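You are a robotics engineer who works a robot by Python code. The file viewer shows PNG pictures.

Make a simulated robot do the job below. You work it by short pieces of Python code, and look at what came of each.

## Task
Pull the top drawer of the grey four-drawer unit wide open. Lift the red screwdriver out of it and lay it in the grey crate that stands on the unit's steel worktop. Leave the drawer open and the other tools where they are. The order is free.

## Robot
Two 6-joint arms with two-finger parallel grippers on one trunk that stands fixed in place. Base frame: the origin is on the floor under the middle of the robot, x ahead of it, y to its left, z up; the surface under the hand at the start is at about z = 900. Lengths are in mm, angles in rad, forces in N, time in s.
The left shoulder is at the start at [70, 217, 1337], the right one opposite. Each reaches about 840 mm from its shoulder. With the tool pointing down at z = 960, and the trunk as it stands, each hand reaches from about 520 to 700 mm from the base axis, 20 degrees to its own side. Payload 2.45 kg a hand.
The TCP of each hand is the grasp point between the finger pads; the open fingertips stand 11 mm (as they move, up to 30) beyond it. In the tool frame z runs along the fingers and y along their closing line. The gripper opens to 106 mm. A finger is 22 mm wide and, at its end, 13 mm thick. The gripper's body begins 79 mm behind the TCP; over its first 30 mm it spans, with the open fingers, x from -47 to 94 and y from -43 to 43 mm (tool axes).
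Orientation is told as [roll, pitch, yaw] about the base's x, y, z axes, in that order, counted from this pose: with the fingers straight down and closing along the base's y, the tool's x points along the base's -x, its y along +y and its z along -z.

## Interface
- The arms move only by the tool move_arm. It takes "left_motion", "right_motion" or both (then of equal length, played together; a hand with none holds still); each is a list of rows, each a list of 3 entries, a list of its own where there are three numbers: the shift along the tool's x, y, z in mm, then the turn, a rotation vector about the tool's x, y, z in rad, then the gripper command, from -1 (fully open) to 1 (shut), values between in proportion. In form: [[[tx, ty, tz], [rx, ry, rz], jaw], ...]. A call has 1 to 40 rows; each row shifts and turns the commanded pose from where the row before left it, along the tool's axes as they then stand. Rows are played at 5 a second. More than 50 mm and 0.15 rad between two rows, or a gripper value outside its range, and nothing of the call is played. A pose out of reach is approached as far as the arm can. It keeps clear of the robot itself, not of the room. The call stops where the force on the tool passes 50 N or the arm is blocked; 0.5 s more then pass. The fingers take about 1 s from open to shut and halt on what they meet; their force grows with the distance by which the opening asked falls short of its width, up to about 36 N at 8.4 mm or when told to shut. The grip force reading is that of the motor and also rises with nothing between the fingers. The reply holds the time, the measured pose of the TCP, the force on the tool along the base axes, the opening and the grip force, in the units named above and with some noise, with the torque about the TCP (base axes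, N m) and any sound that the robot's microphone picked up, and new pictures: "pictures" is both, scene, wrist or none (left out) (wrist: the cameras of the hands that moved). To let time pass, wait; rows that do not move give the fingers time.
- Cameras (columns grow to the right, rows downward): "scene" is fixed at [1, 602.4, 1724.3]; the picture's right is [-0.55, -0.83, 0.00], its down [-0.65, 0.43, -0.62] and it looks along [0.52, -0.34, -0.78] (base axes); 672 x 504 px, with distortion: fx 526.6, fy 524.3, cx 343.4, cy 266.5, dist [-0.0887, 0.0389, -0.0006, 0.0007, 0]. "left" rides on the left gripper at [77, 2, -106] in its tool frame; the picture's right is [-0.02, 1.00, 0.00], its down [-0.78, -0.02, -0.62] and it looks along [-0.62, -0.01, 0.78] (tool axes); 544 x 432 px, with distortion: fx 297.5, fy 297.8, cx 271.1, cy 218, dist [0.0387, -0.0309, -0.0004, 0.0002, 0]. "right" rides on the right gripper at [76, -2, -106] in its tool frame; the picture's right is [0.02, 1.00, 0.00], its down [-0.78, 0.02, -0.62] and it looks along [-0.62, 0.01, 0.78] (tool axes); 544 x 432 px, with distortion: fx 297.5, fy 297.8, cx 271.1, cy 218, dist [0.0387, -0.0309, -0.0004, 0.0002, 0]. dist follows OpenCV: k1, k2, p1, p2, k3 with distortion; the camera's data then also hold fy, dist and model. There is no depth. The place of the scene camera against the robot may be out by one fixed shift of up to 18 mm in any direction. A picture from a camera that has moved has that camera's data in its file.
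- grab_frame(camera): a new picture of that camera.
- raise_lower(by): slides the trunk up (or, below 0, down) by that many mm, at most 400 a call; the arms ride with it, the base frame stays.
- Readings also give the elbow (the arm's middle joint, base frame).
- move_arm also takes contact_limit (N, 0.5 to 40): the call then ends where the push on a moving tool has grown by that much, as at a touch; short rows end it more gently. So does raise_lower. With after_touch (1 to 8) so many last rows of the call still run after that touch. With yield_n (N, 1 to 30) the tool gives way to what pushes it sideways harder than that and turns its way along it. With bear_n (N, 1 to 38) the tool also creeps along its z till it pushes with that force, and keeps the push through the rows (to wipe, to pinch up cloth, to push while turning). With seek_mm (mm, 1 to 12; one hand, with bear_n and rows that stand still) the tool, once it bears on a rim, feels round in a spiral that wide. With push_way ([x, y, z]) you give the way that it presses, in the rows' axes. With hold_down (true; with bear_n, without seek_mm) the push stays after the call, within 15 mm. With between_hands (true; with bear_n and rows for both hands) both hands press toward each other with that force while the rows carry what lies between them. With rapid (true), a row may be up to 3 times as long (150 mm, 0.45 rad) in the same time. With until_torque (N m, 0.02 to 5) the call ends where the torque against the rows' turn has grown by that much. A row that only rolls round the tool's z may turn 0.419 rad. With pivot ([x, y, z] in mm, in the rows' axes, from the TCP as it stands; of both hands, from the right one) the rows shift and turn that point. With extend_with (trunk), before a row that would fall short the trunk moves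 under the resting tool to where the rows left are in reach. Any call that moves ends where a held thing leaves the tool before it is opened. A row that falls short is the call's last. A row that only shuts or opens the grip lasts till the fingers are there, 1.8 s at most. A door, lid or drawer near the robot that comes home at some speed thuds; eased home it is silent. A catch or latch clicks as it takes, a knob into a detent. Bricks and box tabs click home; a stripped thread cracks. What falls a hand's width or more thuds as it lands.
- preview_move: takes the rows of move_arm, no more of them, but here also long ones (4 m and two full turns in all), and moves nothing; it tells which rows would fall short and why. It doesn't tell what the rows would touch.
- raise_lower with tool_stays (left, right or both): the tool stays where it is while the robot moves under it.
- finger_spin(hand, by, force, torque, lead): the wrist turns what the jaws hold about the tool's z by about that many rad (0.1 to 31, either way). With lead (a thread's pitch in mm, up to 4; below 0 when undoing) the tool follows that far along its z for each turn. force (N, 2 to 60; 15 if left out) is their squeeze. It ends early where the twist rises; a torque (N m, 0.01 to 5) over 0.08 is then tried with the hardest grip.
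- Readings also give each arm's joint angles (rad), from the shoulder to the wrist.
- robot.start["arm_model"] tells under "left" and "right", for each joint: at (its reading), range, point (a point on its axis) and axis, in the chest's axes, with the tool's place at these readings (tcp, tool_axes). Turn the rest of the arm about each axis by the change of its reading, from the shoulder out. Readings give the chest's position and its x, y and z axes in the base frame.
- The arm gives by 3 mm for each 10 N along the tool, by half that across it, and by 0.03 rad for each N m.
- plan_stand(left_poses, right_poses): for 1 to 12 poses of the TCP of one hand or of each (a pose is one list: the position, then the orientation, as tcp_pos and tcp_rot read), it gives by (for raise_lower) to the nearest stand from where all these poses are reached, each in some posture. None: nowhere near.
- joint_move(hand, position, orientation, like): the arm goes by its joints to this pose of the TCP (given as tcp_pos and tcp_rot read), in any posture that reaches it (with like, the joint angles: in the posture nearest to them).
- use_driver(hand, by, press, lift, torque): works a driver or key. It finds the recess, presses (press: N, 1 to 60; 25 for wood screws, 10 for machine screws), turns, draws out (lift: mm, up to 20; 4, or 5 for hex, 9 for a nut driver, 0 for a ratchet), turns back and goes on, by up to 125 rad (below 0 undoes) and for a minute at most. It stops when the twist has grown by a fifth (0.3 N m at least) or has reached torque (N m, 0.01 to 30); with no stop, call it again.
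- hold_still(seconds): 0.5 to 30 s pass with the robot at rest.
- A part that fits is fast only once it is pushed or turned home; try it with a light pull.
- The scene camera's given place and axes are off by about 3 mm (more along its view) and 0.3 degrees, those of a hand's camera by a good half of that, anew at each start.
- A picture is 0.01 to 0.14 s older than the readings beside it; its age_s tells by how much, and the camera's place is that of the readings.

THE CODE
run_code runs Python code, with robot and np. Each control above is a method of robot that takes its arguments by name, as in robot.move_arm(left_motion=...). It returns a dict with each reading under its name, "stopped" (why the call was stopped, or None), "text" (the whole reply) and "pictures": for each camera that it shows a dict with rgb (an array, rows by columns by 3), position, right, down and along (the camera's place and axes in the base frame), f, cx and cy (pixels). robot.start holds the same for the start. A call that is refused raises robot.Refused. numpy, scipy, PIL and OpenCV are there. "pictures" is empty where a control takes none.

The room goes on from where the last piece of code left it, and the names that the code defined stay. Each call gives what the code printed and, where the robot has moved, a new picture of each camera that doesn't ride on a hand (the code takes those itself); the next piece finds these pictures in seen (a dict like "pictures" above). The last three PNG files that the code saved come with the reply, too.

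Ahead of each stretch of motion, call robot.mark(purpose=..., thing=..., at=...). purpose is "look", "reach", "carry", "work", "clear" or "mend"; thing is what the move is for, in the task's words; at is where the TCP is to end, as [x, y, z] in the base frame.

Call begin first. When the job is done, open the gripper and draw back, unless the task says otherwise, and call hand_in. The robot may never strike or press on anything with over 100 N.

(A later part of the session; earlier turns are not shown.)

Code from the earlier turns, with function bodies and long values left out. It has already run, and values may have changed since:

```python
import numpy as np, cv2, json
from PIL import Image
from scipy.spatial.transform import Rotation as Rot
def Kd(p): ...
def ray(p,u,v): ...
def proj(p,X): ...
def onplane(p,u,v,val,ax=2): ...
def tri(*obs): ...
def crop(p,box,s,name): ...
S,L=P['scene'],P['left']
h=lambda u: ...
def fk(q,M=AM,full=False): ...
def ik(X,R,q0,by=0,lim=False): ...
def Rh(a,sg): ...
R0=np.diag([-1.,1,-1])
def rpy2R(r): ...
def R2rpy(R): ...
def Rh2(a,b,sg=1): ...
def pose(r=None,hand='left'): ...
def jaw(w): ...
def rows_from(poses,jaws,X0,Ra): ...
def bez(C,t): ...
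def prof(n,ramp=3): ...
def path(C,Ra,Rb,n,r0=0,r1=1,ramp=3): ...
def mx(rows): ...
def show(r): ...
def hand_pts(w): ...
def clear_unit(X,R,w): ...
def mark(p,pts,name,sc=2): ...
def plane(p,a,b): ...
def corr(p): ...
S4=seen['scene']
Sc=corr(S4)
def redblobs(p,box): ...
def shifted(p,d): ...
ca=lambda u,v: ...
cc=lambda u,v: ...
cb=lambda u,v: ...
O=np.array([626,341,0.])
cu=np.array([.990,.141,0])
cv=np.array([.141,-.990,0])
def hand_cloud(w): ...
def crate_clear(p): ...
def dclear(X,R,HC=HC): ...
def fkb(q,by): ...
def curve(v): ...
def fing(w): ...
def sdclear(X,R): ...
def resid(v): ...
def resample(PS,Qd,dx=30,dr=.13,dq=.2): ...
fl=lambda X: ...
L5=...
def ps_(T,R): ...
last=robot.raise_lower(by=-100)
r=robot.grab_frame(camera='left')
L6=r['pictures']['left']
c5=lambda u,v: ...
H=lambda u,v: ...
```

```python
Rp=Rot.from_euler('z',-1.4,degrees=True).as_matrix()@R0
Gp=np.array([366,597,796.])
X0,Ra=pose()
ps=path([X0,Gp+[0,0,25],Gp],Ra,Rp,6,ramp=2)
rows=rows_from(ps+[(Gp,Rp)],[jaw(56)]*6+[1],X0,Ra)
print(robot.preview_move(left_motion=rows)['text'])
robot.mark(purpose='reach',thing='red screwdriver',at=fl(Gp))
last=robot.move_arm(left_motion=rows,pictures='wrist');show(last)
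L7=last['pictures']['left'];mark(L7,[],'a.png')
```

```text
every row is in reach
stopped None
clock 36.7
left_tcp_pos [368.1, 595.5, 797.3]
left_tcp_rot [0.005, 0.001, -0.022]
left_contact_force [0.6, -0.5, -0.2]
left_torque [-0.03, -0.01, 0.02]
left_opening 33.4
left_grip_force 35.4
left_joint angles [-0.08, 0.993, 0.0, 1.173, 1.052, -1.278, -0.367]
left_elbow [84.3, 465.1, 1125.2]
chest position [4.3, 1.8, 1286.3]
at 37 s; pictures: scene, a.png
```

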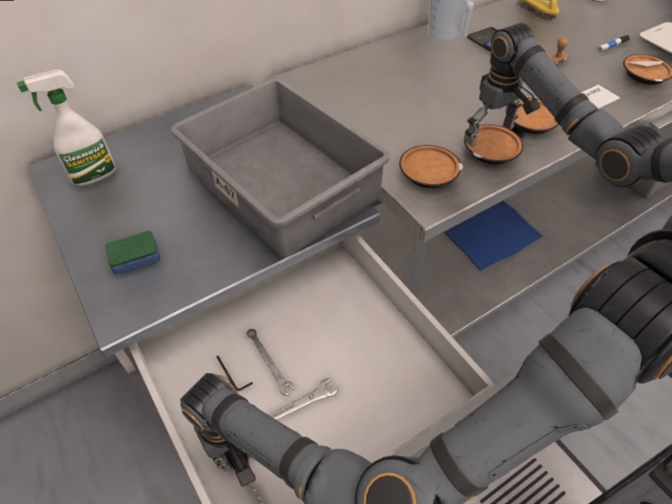

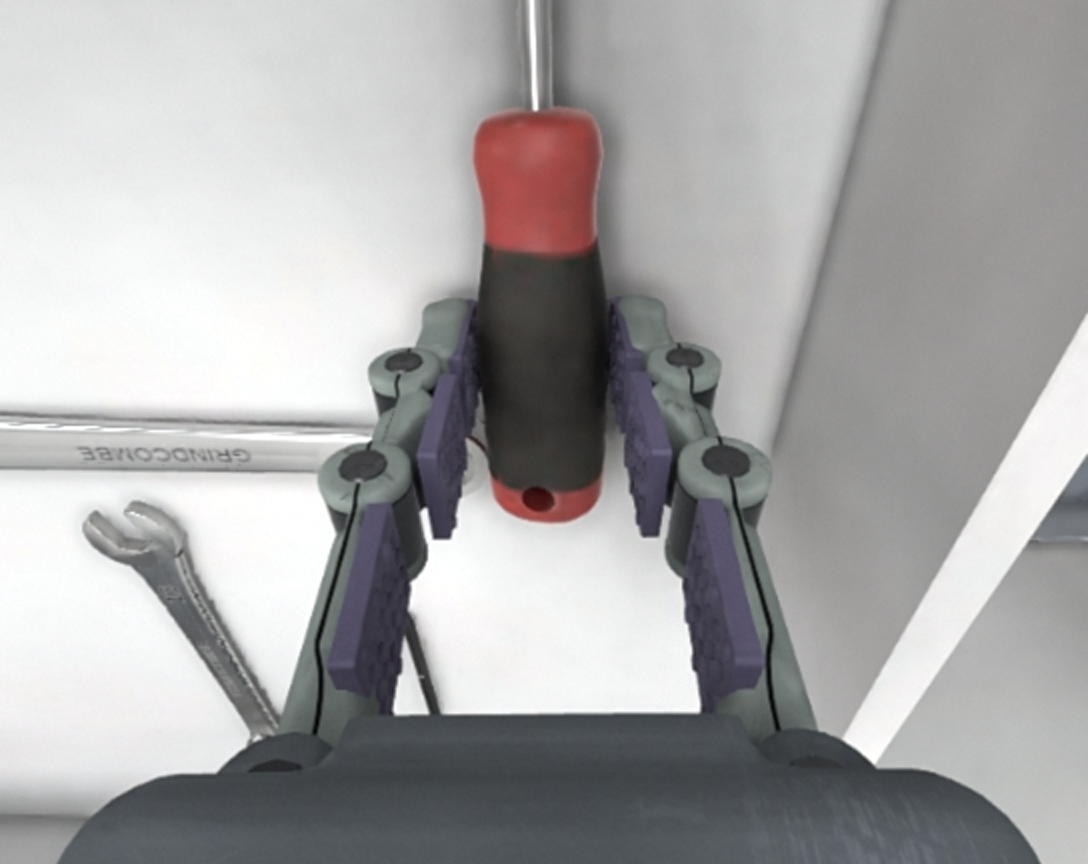

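```python
X0,Ra=pose()
SD=np.array([[x,y,21+z] for x in np.linspace(-55,55,6) for y,z in[(-17,0),(17,0),(0,17)]]+[[x,0,25] for x in np.linspace(60,172,6)])
HC2=np.r_[hand_cloud(34),SD]
Rc=Rot.from_euler('xz',[-19,98.1],degrees=True).as_matrix()@R0
Cc=O+103*cu+86*cv+[0,0,924];Tc=Cc-21*Rc[:,2];Hc=Tc+[0,0,150]
n=23
pp=path([X0,X0+[2,0,130],[500,500,1130],[640,330,1110],Hc],Ra,Rc,n,.08,.97)
q=np.array(last['left_joint angles'])
for X,R in pp:
    q,e=ik(X,R,q,-50);print(X.round(),q,round(e,3),round(dclear(X,R,HC2)),round(crate_clear(X+HC2@R.T)))
rowsC=rows_from(pp,[1]*n,X0,Ra);print(mx(rowsC),Tc)
print(robot.preview_move(left_motion=rows_from(pp+[(Tc+[0,0,d],Rc) for d in(100,50,0,-8)],[1]*(n+4),X0,Ra))['text'])
```

```text
[369. 595. 807.] [-0.06  1.    0.    1.17  1.05 -1.3  -0.37] 0.0 0 224
[371. 594. 828.] [-0.1   1.06  0.    1.23  1.11 -1.31 -0.32] 0.0 2 223
[377. 589. 857.] [-0.14  1.15  0.    1.31  1.19 -1.32 -0.24] 0.0 8 218
[386. 582. 885.] [-0.17  1.24  0.    1.37  1.29 -1.32 -0.1 ] 0.0 19 213
[398. 573. 912.] [-0.19  1.31  0.    1.42  1.37 -1.31  0.04] 0.0 34 206
[411. 562. 937.] [-0.17  1.36  0.    1.47  1.42 -1.32  0.17] 0.0 59 192
[425. 550. 961.] [-0.11  1.36  0.    1.5   1.41 -1.38  0.3 ] 0.0 89 177
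[441. 536. 984.] [ 0.01  1.3   0.    1.52  1.35 -1.47  0.42] 0.0 119 164
[ 457.  521. 1004.] [ 0.13  1.22  0.    1.54  1.27 -1.58  0.54] 0.0 133 147
[ 475.  504. 1023.] [ 0.26  1.12  0.    1.55  1.17 -1.69  0.64] 0.0 131 131
[ 494.  487. 1040.] [ 0.38  1.02  0.    1.55  1.07 -1.79  0.74] 0.0 133 114
[ 513.  469. 1054.] [ 0.48  0.91  0.    1.55  0.96 -1.86  0.84] 0.0 136 92
[ 533.  450. 1067.] [ 0.57  0.81  0.    1.53  0.85 -1.93  0.92] 0.0 141 73
[ 554.  430. 1078.] [ 0.65  0.7   0.    1.51  0.73 -1.97  1.  ] 0.0 147 59
[ 575.  410. 1087.] [ 0.72  0.6   0.    1.48  0.61 -1.99  1.08] 0.0 152 43
[ 596.  389. 1093.] [ 0.79  0.5   0.    1.44  0.5  -1.99  1.15] 0.0 155 35
[ 618.  368. 1098.] [ 0.84  0.41  0.    1.38  0.39 -1.98  1.23] 0.0 157 35
[ 640.  347. 1101.] [ 0.9   0.33  0.    1.32  0.29 -1.94  1.31] 0.0 160 40
[ 662.  327. 1101.] [ 0.95  0.25  0.    1.23  0.2  -1.89  1.4 ] 0.0 161 43
[ 685.  306. 1100.] [ 1.01  0.19  0.    1.13  0.12 -1.83  1.49] 0.0 161 42
[ 709.  287. 1098.] [ 1.08  0.13  0.    0.99  0.05 -1.75  1.59] 0.0 159 40
[ 725.  275. 1095.] [ 1.14  0.09  0.    0.87  0.02 -1.68  1.64] 0.0 157 44
[ 733.  269. 1094.] [ 1.18  0.08  0.    0.79  0.01 -1.64  1.64] 0.0 156 47
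(np.float64(30.49937025679854), np.float64(0.09407153220959699), 23) [733.33 269.42 943.86]
every row is in reach
at 37 s; pictures: scene
```

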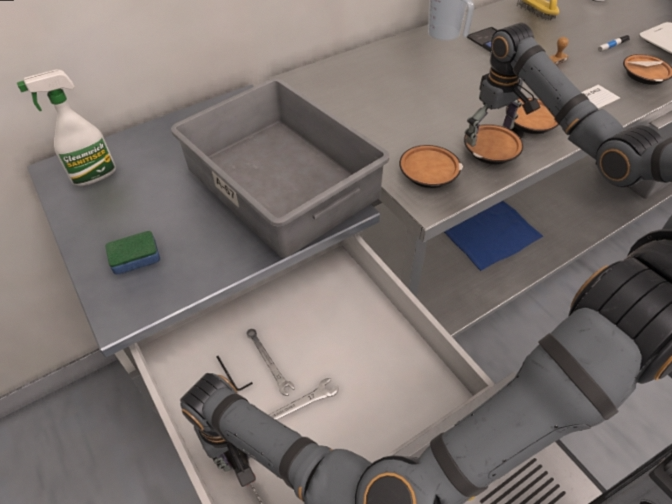

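```python
pp=path([X0,X0+[18,0,130],[505,495,1128],[645,330,1110],Hc],Ra,Rc,n,.08,.93)
rowsC=rows_from(pp,[1]*n,X0,Ra)
pv=robot.preview_move(left_motion=rowsC)['text'];print(pv,min(crate_clear(X+HC2@R.T) for X,R in pp))
if 'every row' in pv:
    robot.mark(purpose='carry',thing='red screwdriver',at=fl(Tc))
    last=robot.move_arm(left_motion=rowsC,pictures='both');show(last);print(last['right_tcp_pos'])
    L8=last['pictures']['left'];S8=last['pictures']['scene']
    rim=[O+u*cu+v*cv+[0,0,1020] for u in np.linspace(0,375,16) for v in(0,275)]+[O+u*cu+v*cv+[0,0,1020] for v in np.linspace(0,275,12) for u in(0,375)]
    flo=[O+u*cu+v*cv+[0,0,904] for u in np.linspace(7,368,8) for v in(7,268)]+[O+u*cu+v*cv+[0,0,904] for v in np.linspace(7,268,6) for u in(7,368)]
    mark(L8,rim+flo,'a.png')
    X,R=pose();mark(corr(S8),[X+R@np.array([x,0,21]) for x in(-55,0,55,155,172)],'b.png',4)
    Image.open('b.png').crop((700,200,1900,1100)).save('b.png')
```

```text
every row is in reach 32.09462202377458
stopped None
clock 42.6
left_tcp_pos [731.3, 271.5, 1095.4]
left_tcp_rot [-0.334, 0.006, 1.712]
left_contact_force [-0.4, 0.1, -1.0]
left_torque [0.04, 0.01, 0.03]
left_opening 33.4
left_grip_force 35.8
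left_joint angles [1.145, 0.086, 0.0, 0.869, 0.017, -1.676, 1.646]
left_elbow [350.6, 240.1, 1193.1]
chest position [7.1, -0.3, 1286.4]
[641.4, -216.8, 976.3]
at 43 s; pictures: scene, a.png, b.png
```

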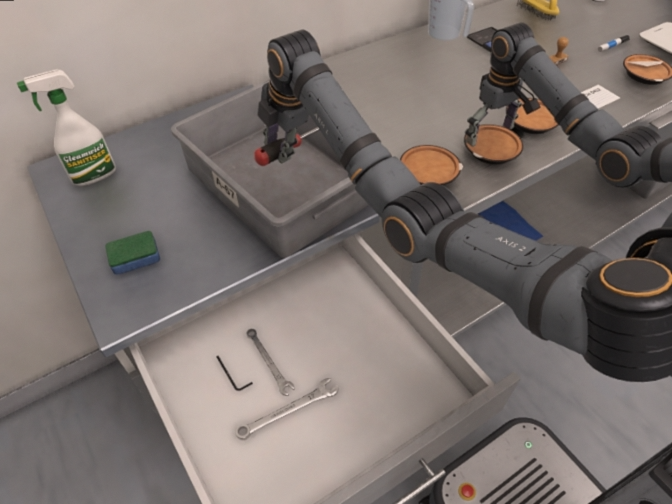

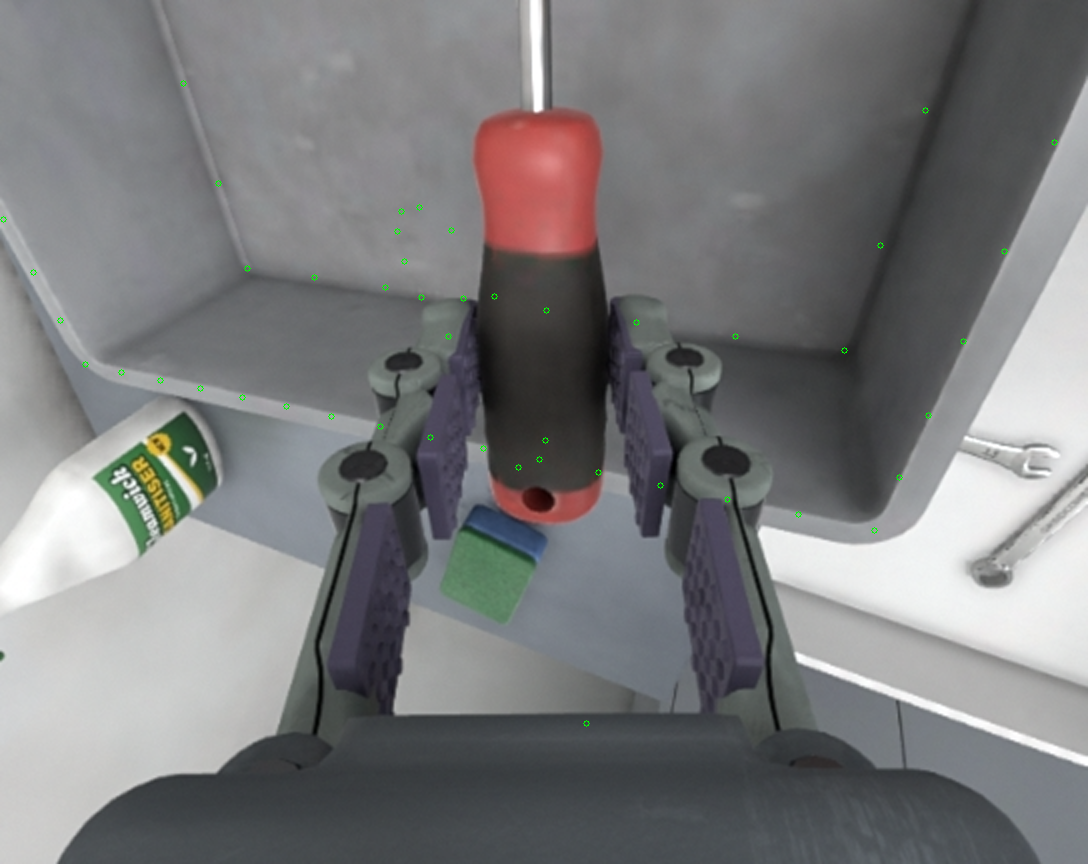

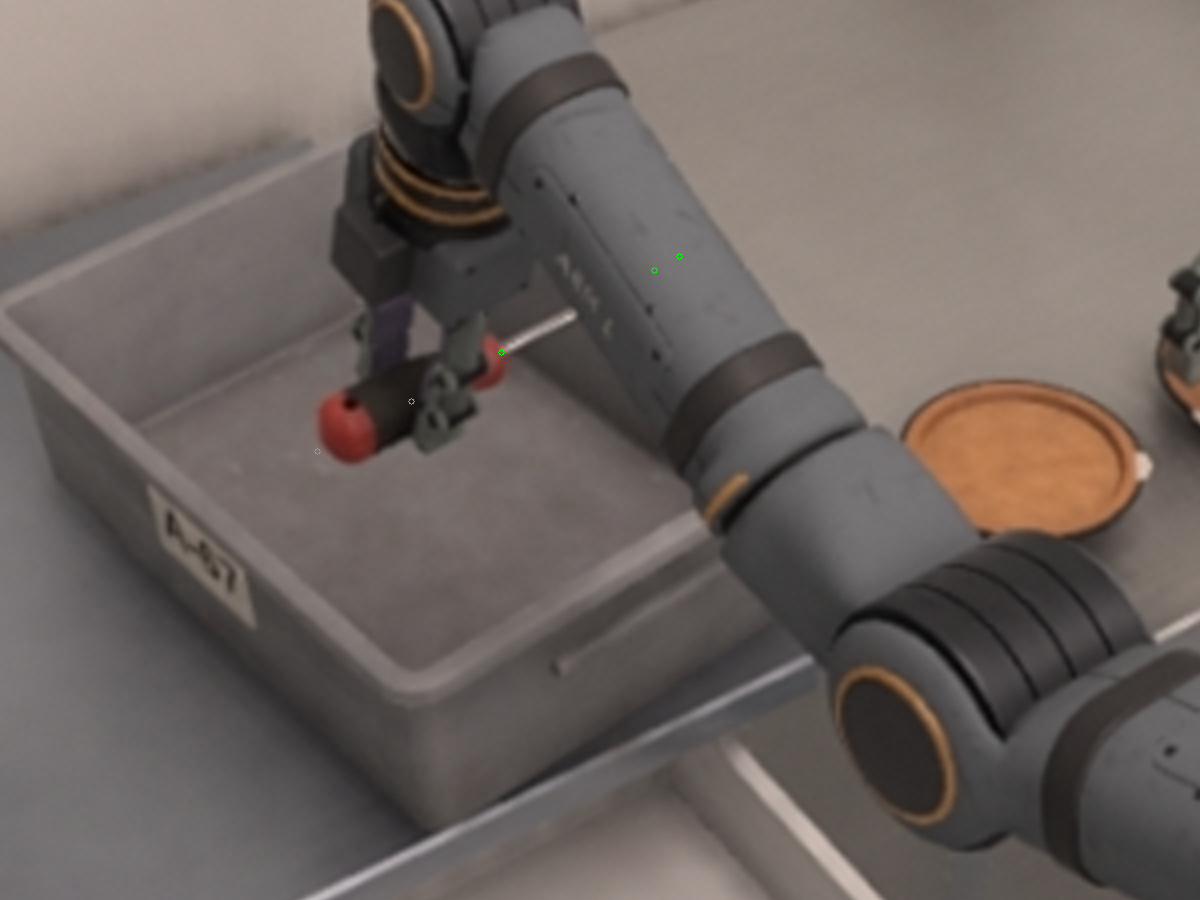

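```python
print(tri((L8,*H(341,63)),(L,*H(605,553))),tri((L8,*H(746,200)),(L,*H(661,285))),tri((L8,*H(248,275)),(L,*H(765,620))))
print(tri((L8,*H(341,63)),(Sc,*ca(477,484))))
for a in[(880,517),(1045,140),(620,470),(105,362)]:
    p=onplane(L8,*H(*a),1020);print((p-O)@cu,(p-O)@cv)
print(tri((L8,*H(880,517)),(Sc,*ca(590,742))),tri((L8,*H(102,362)),(Sc,*ca(80,290))))
```

```text
(array([906. , 257.3, 903.5]), [0.2, 0.2]) (array([701.3, 279.7, 893.1]), [0.5, 0.5]) (array([997.2, 394.6, 898.9]), [0.2, 0.2])
(array([905.3, 257.2, 906.4]), [1.2, 1.2])
0.2901723926601151 6.749903626771989
1.9755470416634044 125.41486262806157
91.25123204941156 3.6327418805857365
358.46409926018606 4.540805893158277
(array([ 627.8,  337.1, 1019. ]), [2.0, 2.0]) (array([ 992.1,  392.2, 1018.4]), [3.2, 3.2])
at 43 s; pictures: none, as the robot has not moved
```

```python
Cc=O+103*cu+83*cv+[0,0,924];Tc=Cc-21*Rc[:,2]
X0,Ra=pose();T1=np.array([Tc[0],Tc[1],956.])
pp=path([X0,T1+[0,0,70],T1],Ra,Rc,8)
robot.mark(purpose='carry',thing='red screwdriver',at=[float(Tc[0]),float(Tc[1]),940.])
last=robot.move_arm(left_motion=rows_from(pp,[1]*8,X0,Ra));show(last)
if last['stopped'] is None and np.linalg.norm(last['left_contact_force'])<3.5:
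    X0,Ra=pose()
    last=robot.move_arm(left_motion=[[fl(Ra.T@np.array([0,0,-3.])),[0,0,0],1] for i in range(9)],contact_limit=3,pictures='wrist');show(last)
    L9=last['pictures']['left'];mark(L9,[],'a.png')
```

```text
stopped None
clock 45.3
left_tcp_pos [734.0, 271.0, 960.1]
left_tcp_rot [-0.331, 0.003, 1.713]
left_contact_force [-0.2, -0.1, -0.8]
left_torque [0.01, 0.0, 0.0]
left_opening 33.4
left_grip_force 35.9
left_joint angles [0.998, 0.079, 0.0, 0.716, 0.019, -1.379, 1.655]
left_elbow [336.6, 240.4, 1151.0]
chest position [7.0, -0.3, 1286.4]
stopped stopped in row 9 (left hand): the force on the tool changed by as much as was asked; the commanded pose now lies on the row's line, as far along as the tool got
clock 47.6
left_tcp_pos [734.0, 271.5, 939.5]
left_tcp_rot [-0.33, 0.003, 1.713]
left_contact_force [0.0, -0.4, 0.4]
left_torque [0.03, -0.01, 0.05]
left_opening 33.4
left_grip_force 36.0
left_joint angles [1.007, 0.08, 0.0, 0.639, 0.021, -1.314, 1.651]
left_elbow [337.4, 240.9, 1156.3]
chest position [7.2, -0.4, 1286.3]
at 48 s; pictures: scene, a.png
```

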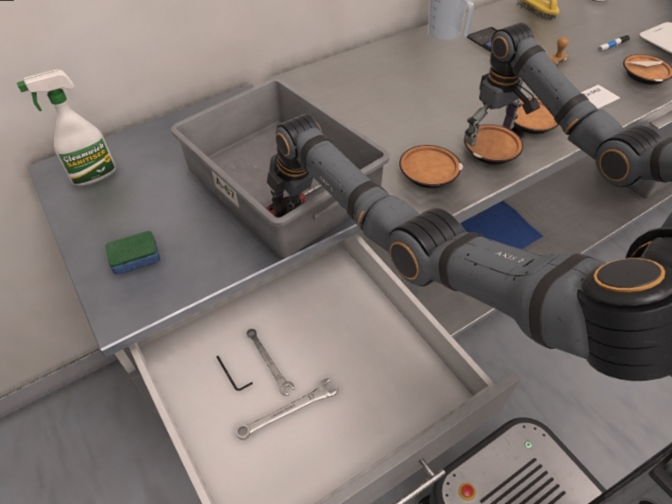

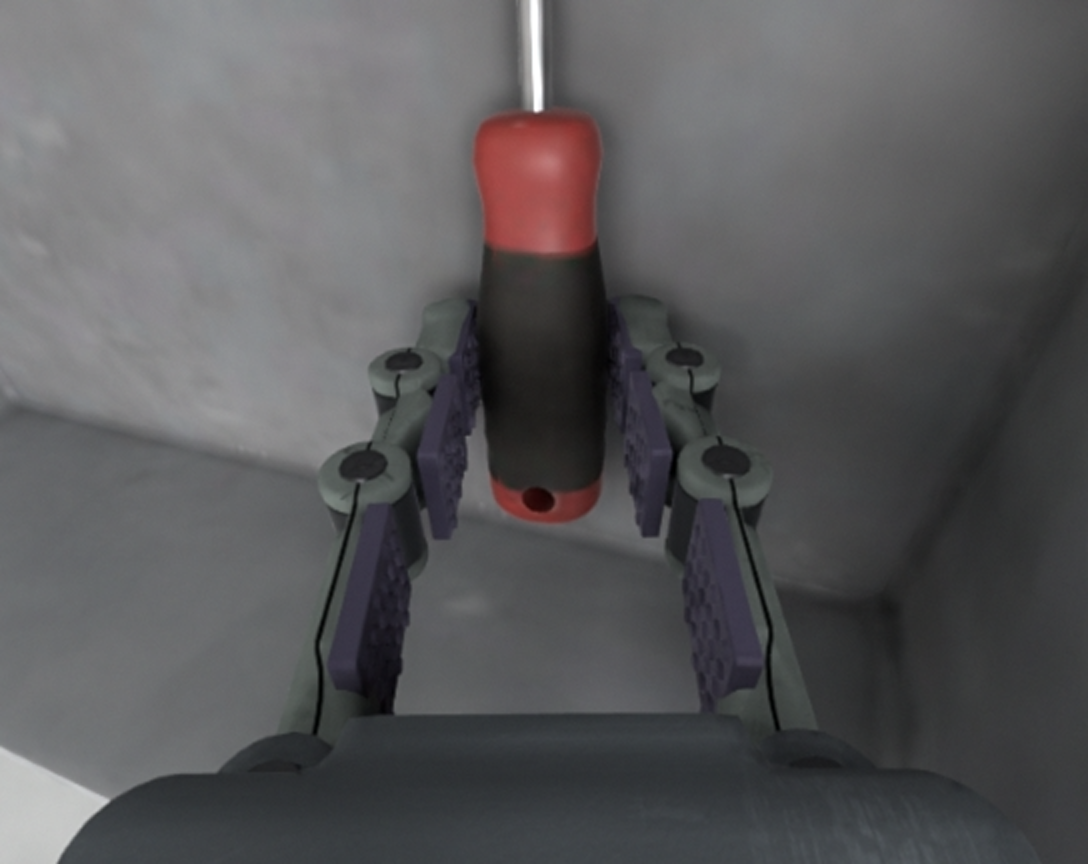

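```python
X0,Ra=pose();X1=X0+[0,0,2]
End=np.array([650,262,1125.]);Re=Rot.from_rotvec([0,-.14,0]).as_matrix()@Ra
pp=[(X1,Ra),(X1,Ra)]+path([X1,X1-45*Ra[:,2],[735,270,1110],End],Ra,Re,12,.4,1)
wsD=[48]*9+[60,80,100,106,106]
rows=rows_from(pp,[jaw(w) for w in wsD],X0,Ra);print(mx(rows),[round(crate_clear(X+hand_cloud(w)@R.T)) for (X,R),w in zip(pp,wsD)])
pv=robot.preview_move(left_motion=rows)['text'];print(pv)
if 'every row' in pv and min(crate_clear(X+hand_cloud(w)@R.T) for (X,R),w in zip(pp,wsD))>18:
    robot.mark(purpose='clear',thing='red screwdriver',at=fl(End))
    last=robot.move_arm(left_motion=rows,pictures='both');show(last);print(last['text'][-250:])
    LA=last['pictures']['left'];mark(LA,[],'a.png');SF=last['pictures']['scene']
    Image.fromarray((SF['rgb']//2+S4['rgb']//2)).resize((1344,1008),Image.BICUBIC).save('b.png')
```

```text
(np.float64(21.733978166176303), np.float64(0.023333333333333352), 14) [22, 22, 24, 26, 27, 32, 34, 40, 45, 44, 39, 43, 48, 50]
every row is in reach
stopped None
clock 51.7
left_tcp_pos [649.0, 263.2, 1125.3]
left_tcp_rot [-0.468, 0.02, 1.713]
left_contact_force [-0.4, 0.1, 0.6]
left_torque [-0.03, 0.0, 0.0]
left_opening 105.8
left_grip_force 0.0
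left_joint angles [0.81, 0.108, 0.0, 1.58, 0.059, -1.92, 1.689]
left_elbow [305.4, 250.1, 1105.6]
chest position [5.2, 0.3, 1287.6]
ow: [322.5, -216.9, 1123.9]
left joints allow a turn about the tool's z of: [4.538, -1.222]
trunk travel left (down, up): [-760.0, 180.0]
chest position: [5.2, 0.3, 1287.6]
chest axes: [[1.0, 0.0, -0.0041], [0.0, 1.0, -0.0002], [0.0041, 0.0002, 1.0]]
at 52 s; pictures: scene, a.png, b.png
```

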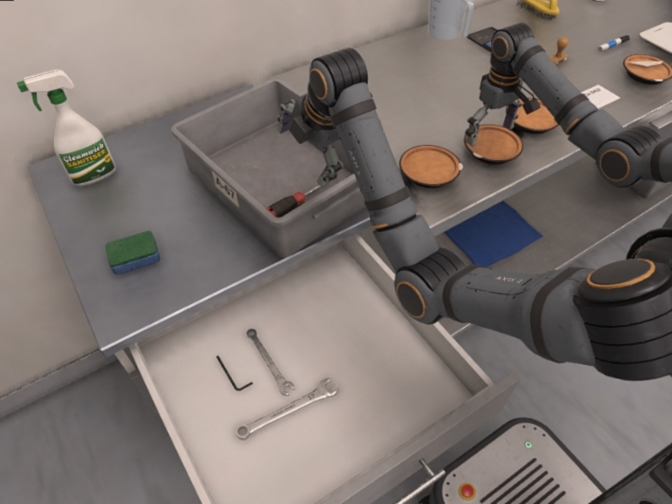

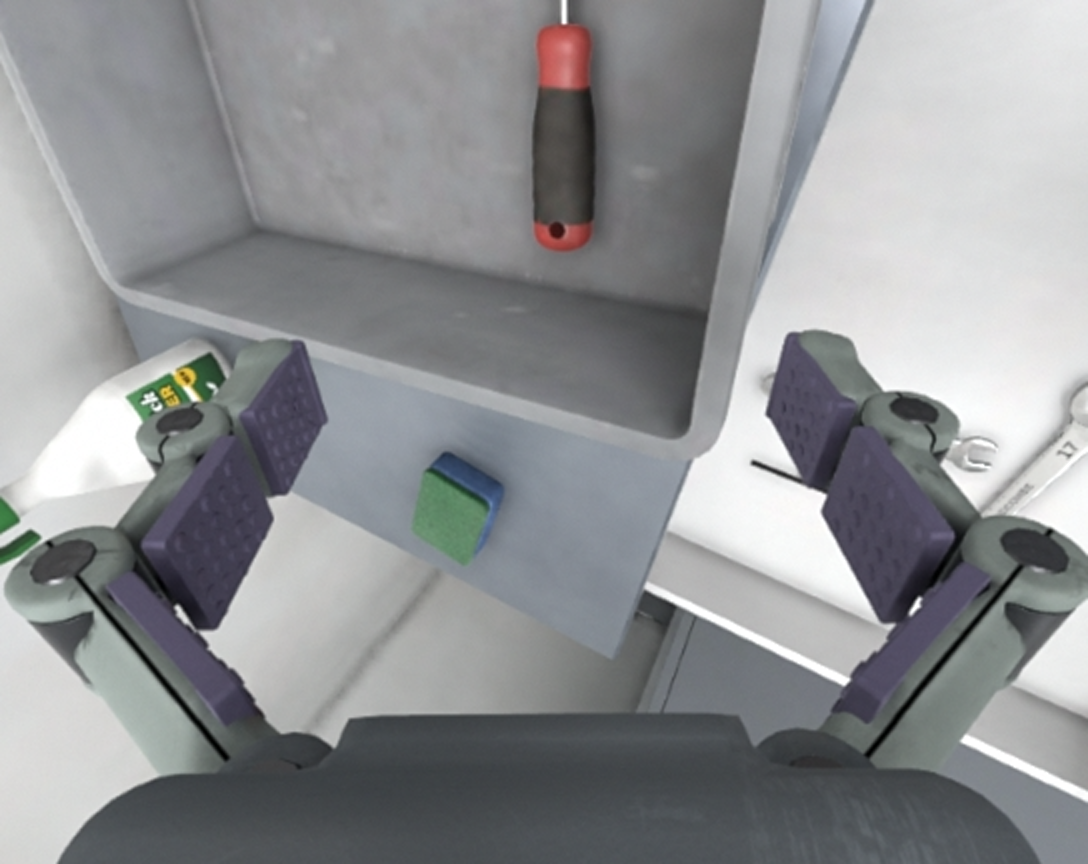

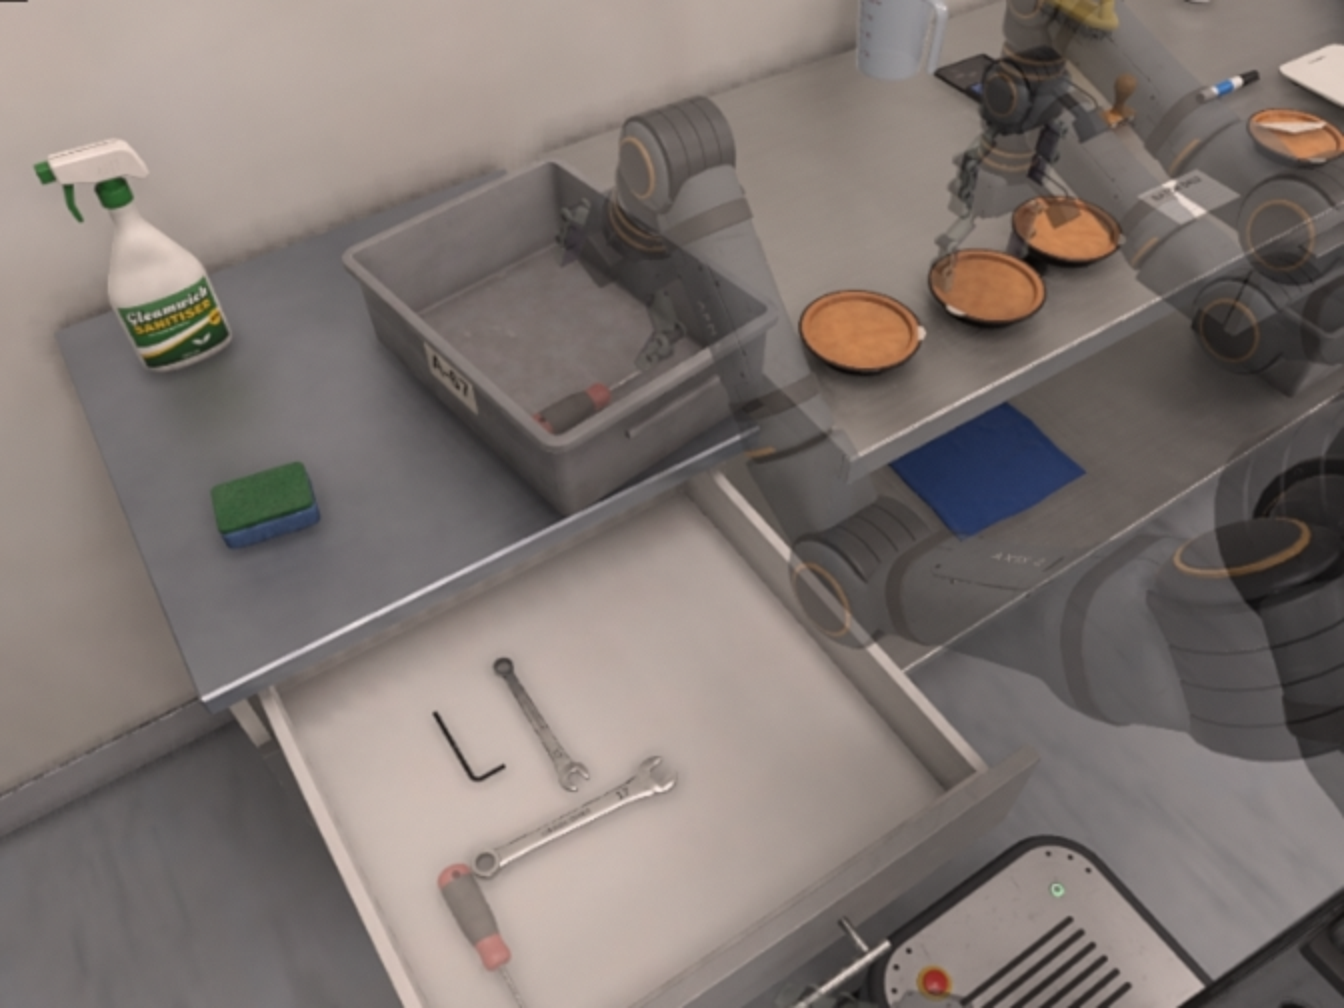

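Request:
hand_in()

```text
Handed in.
```

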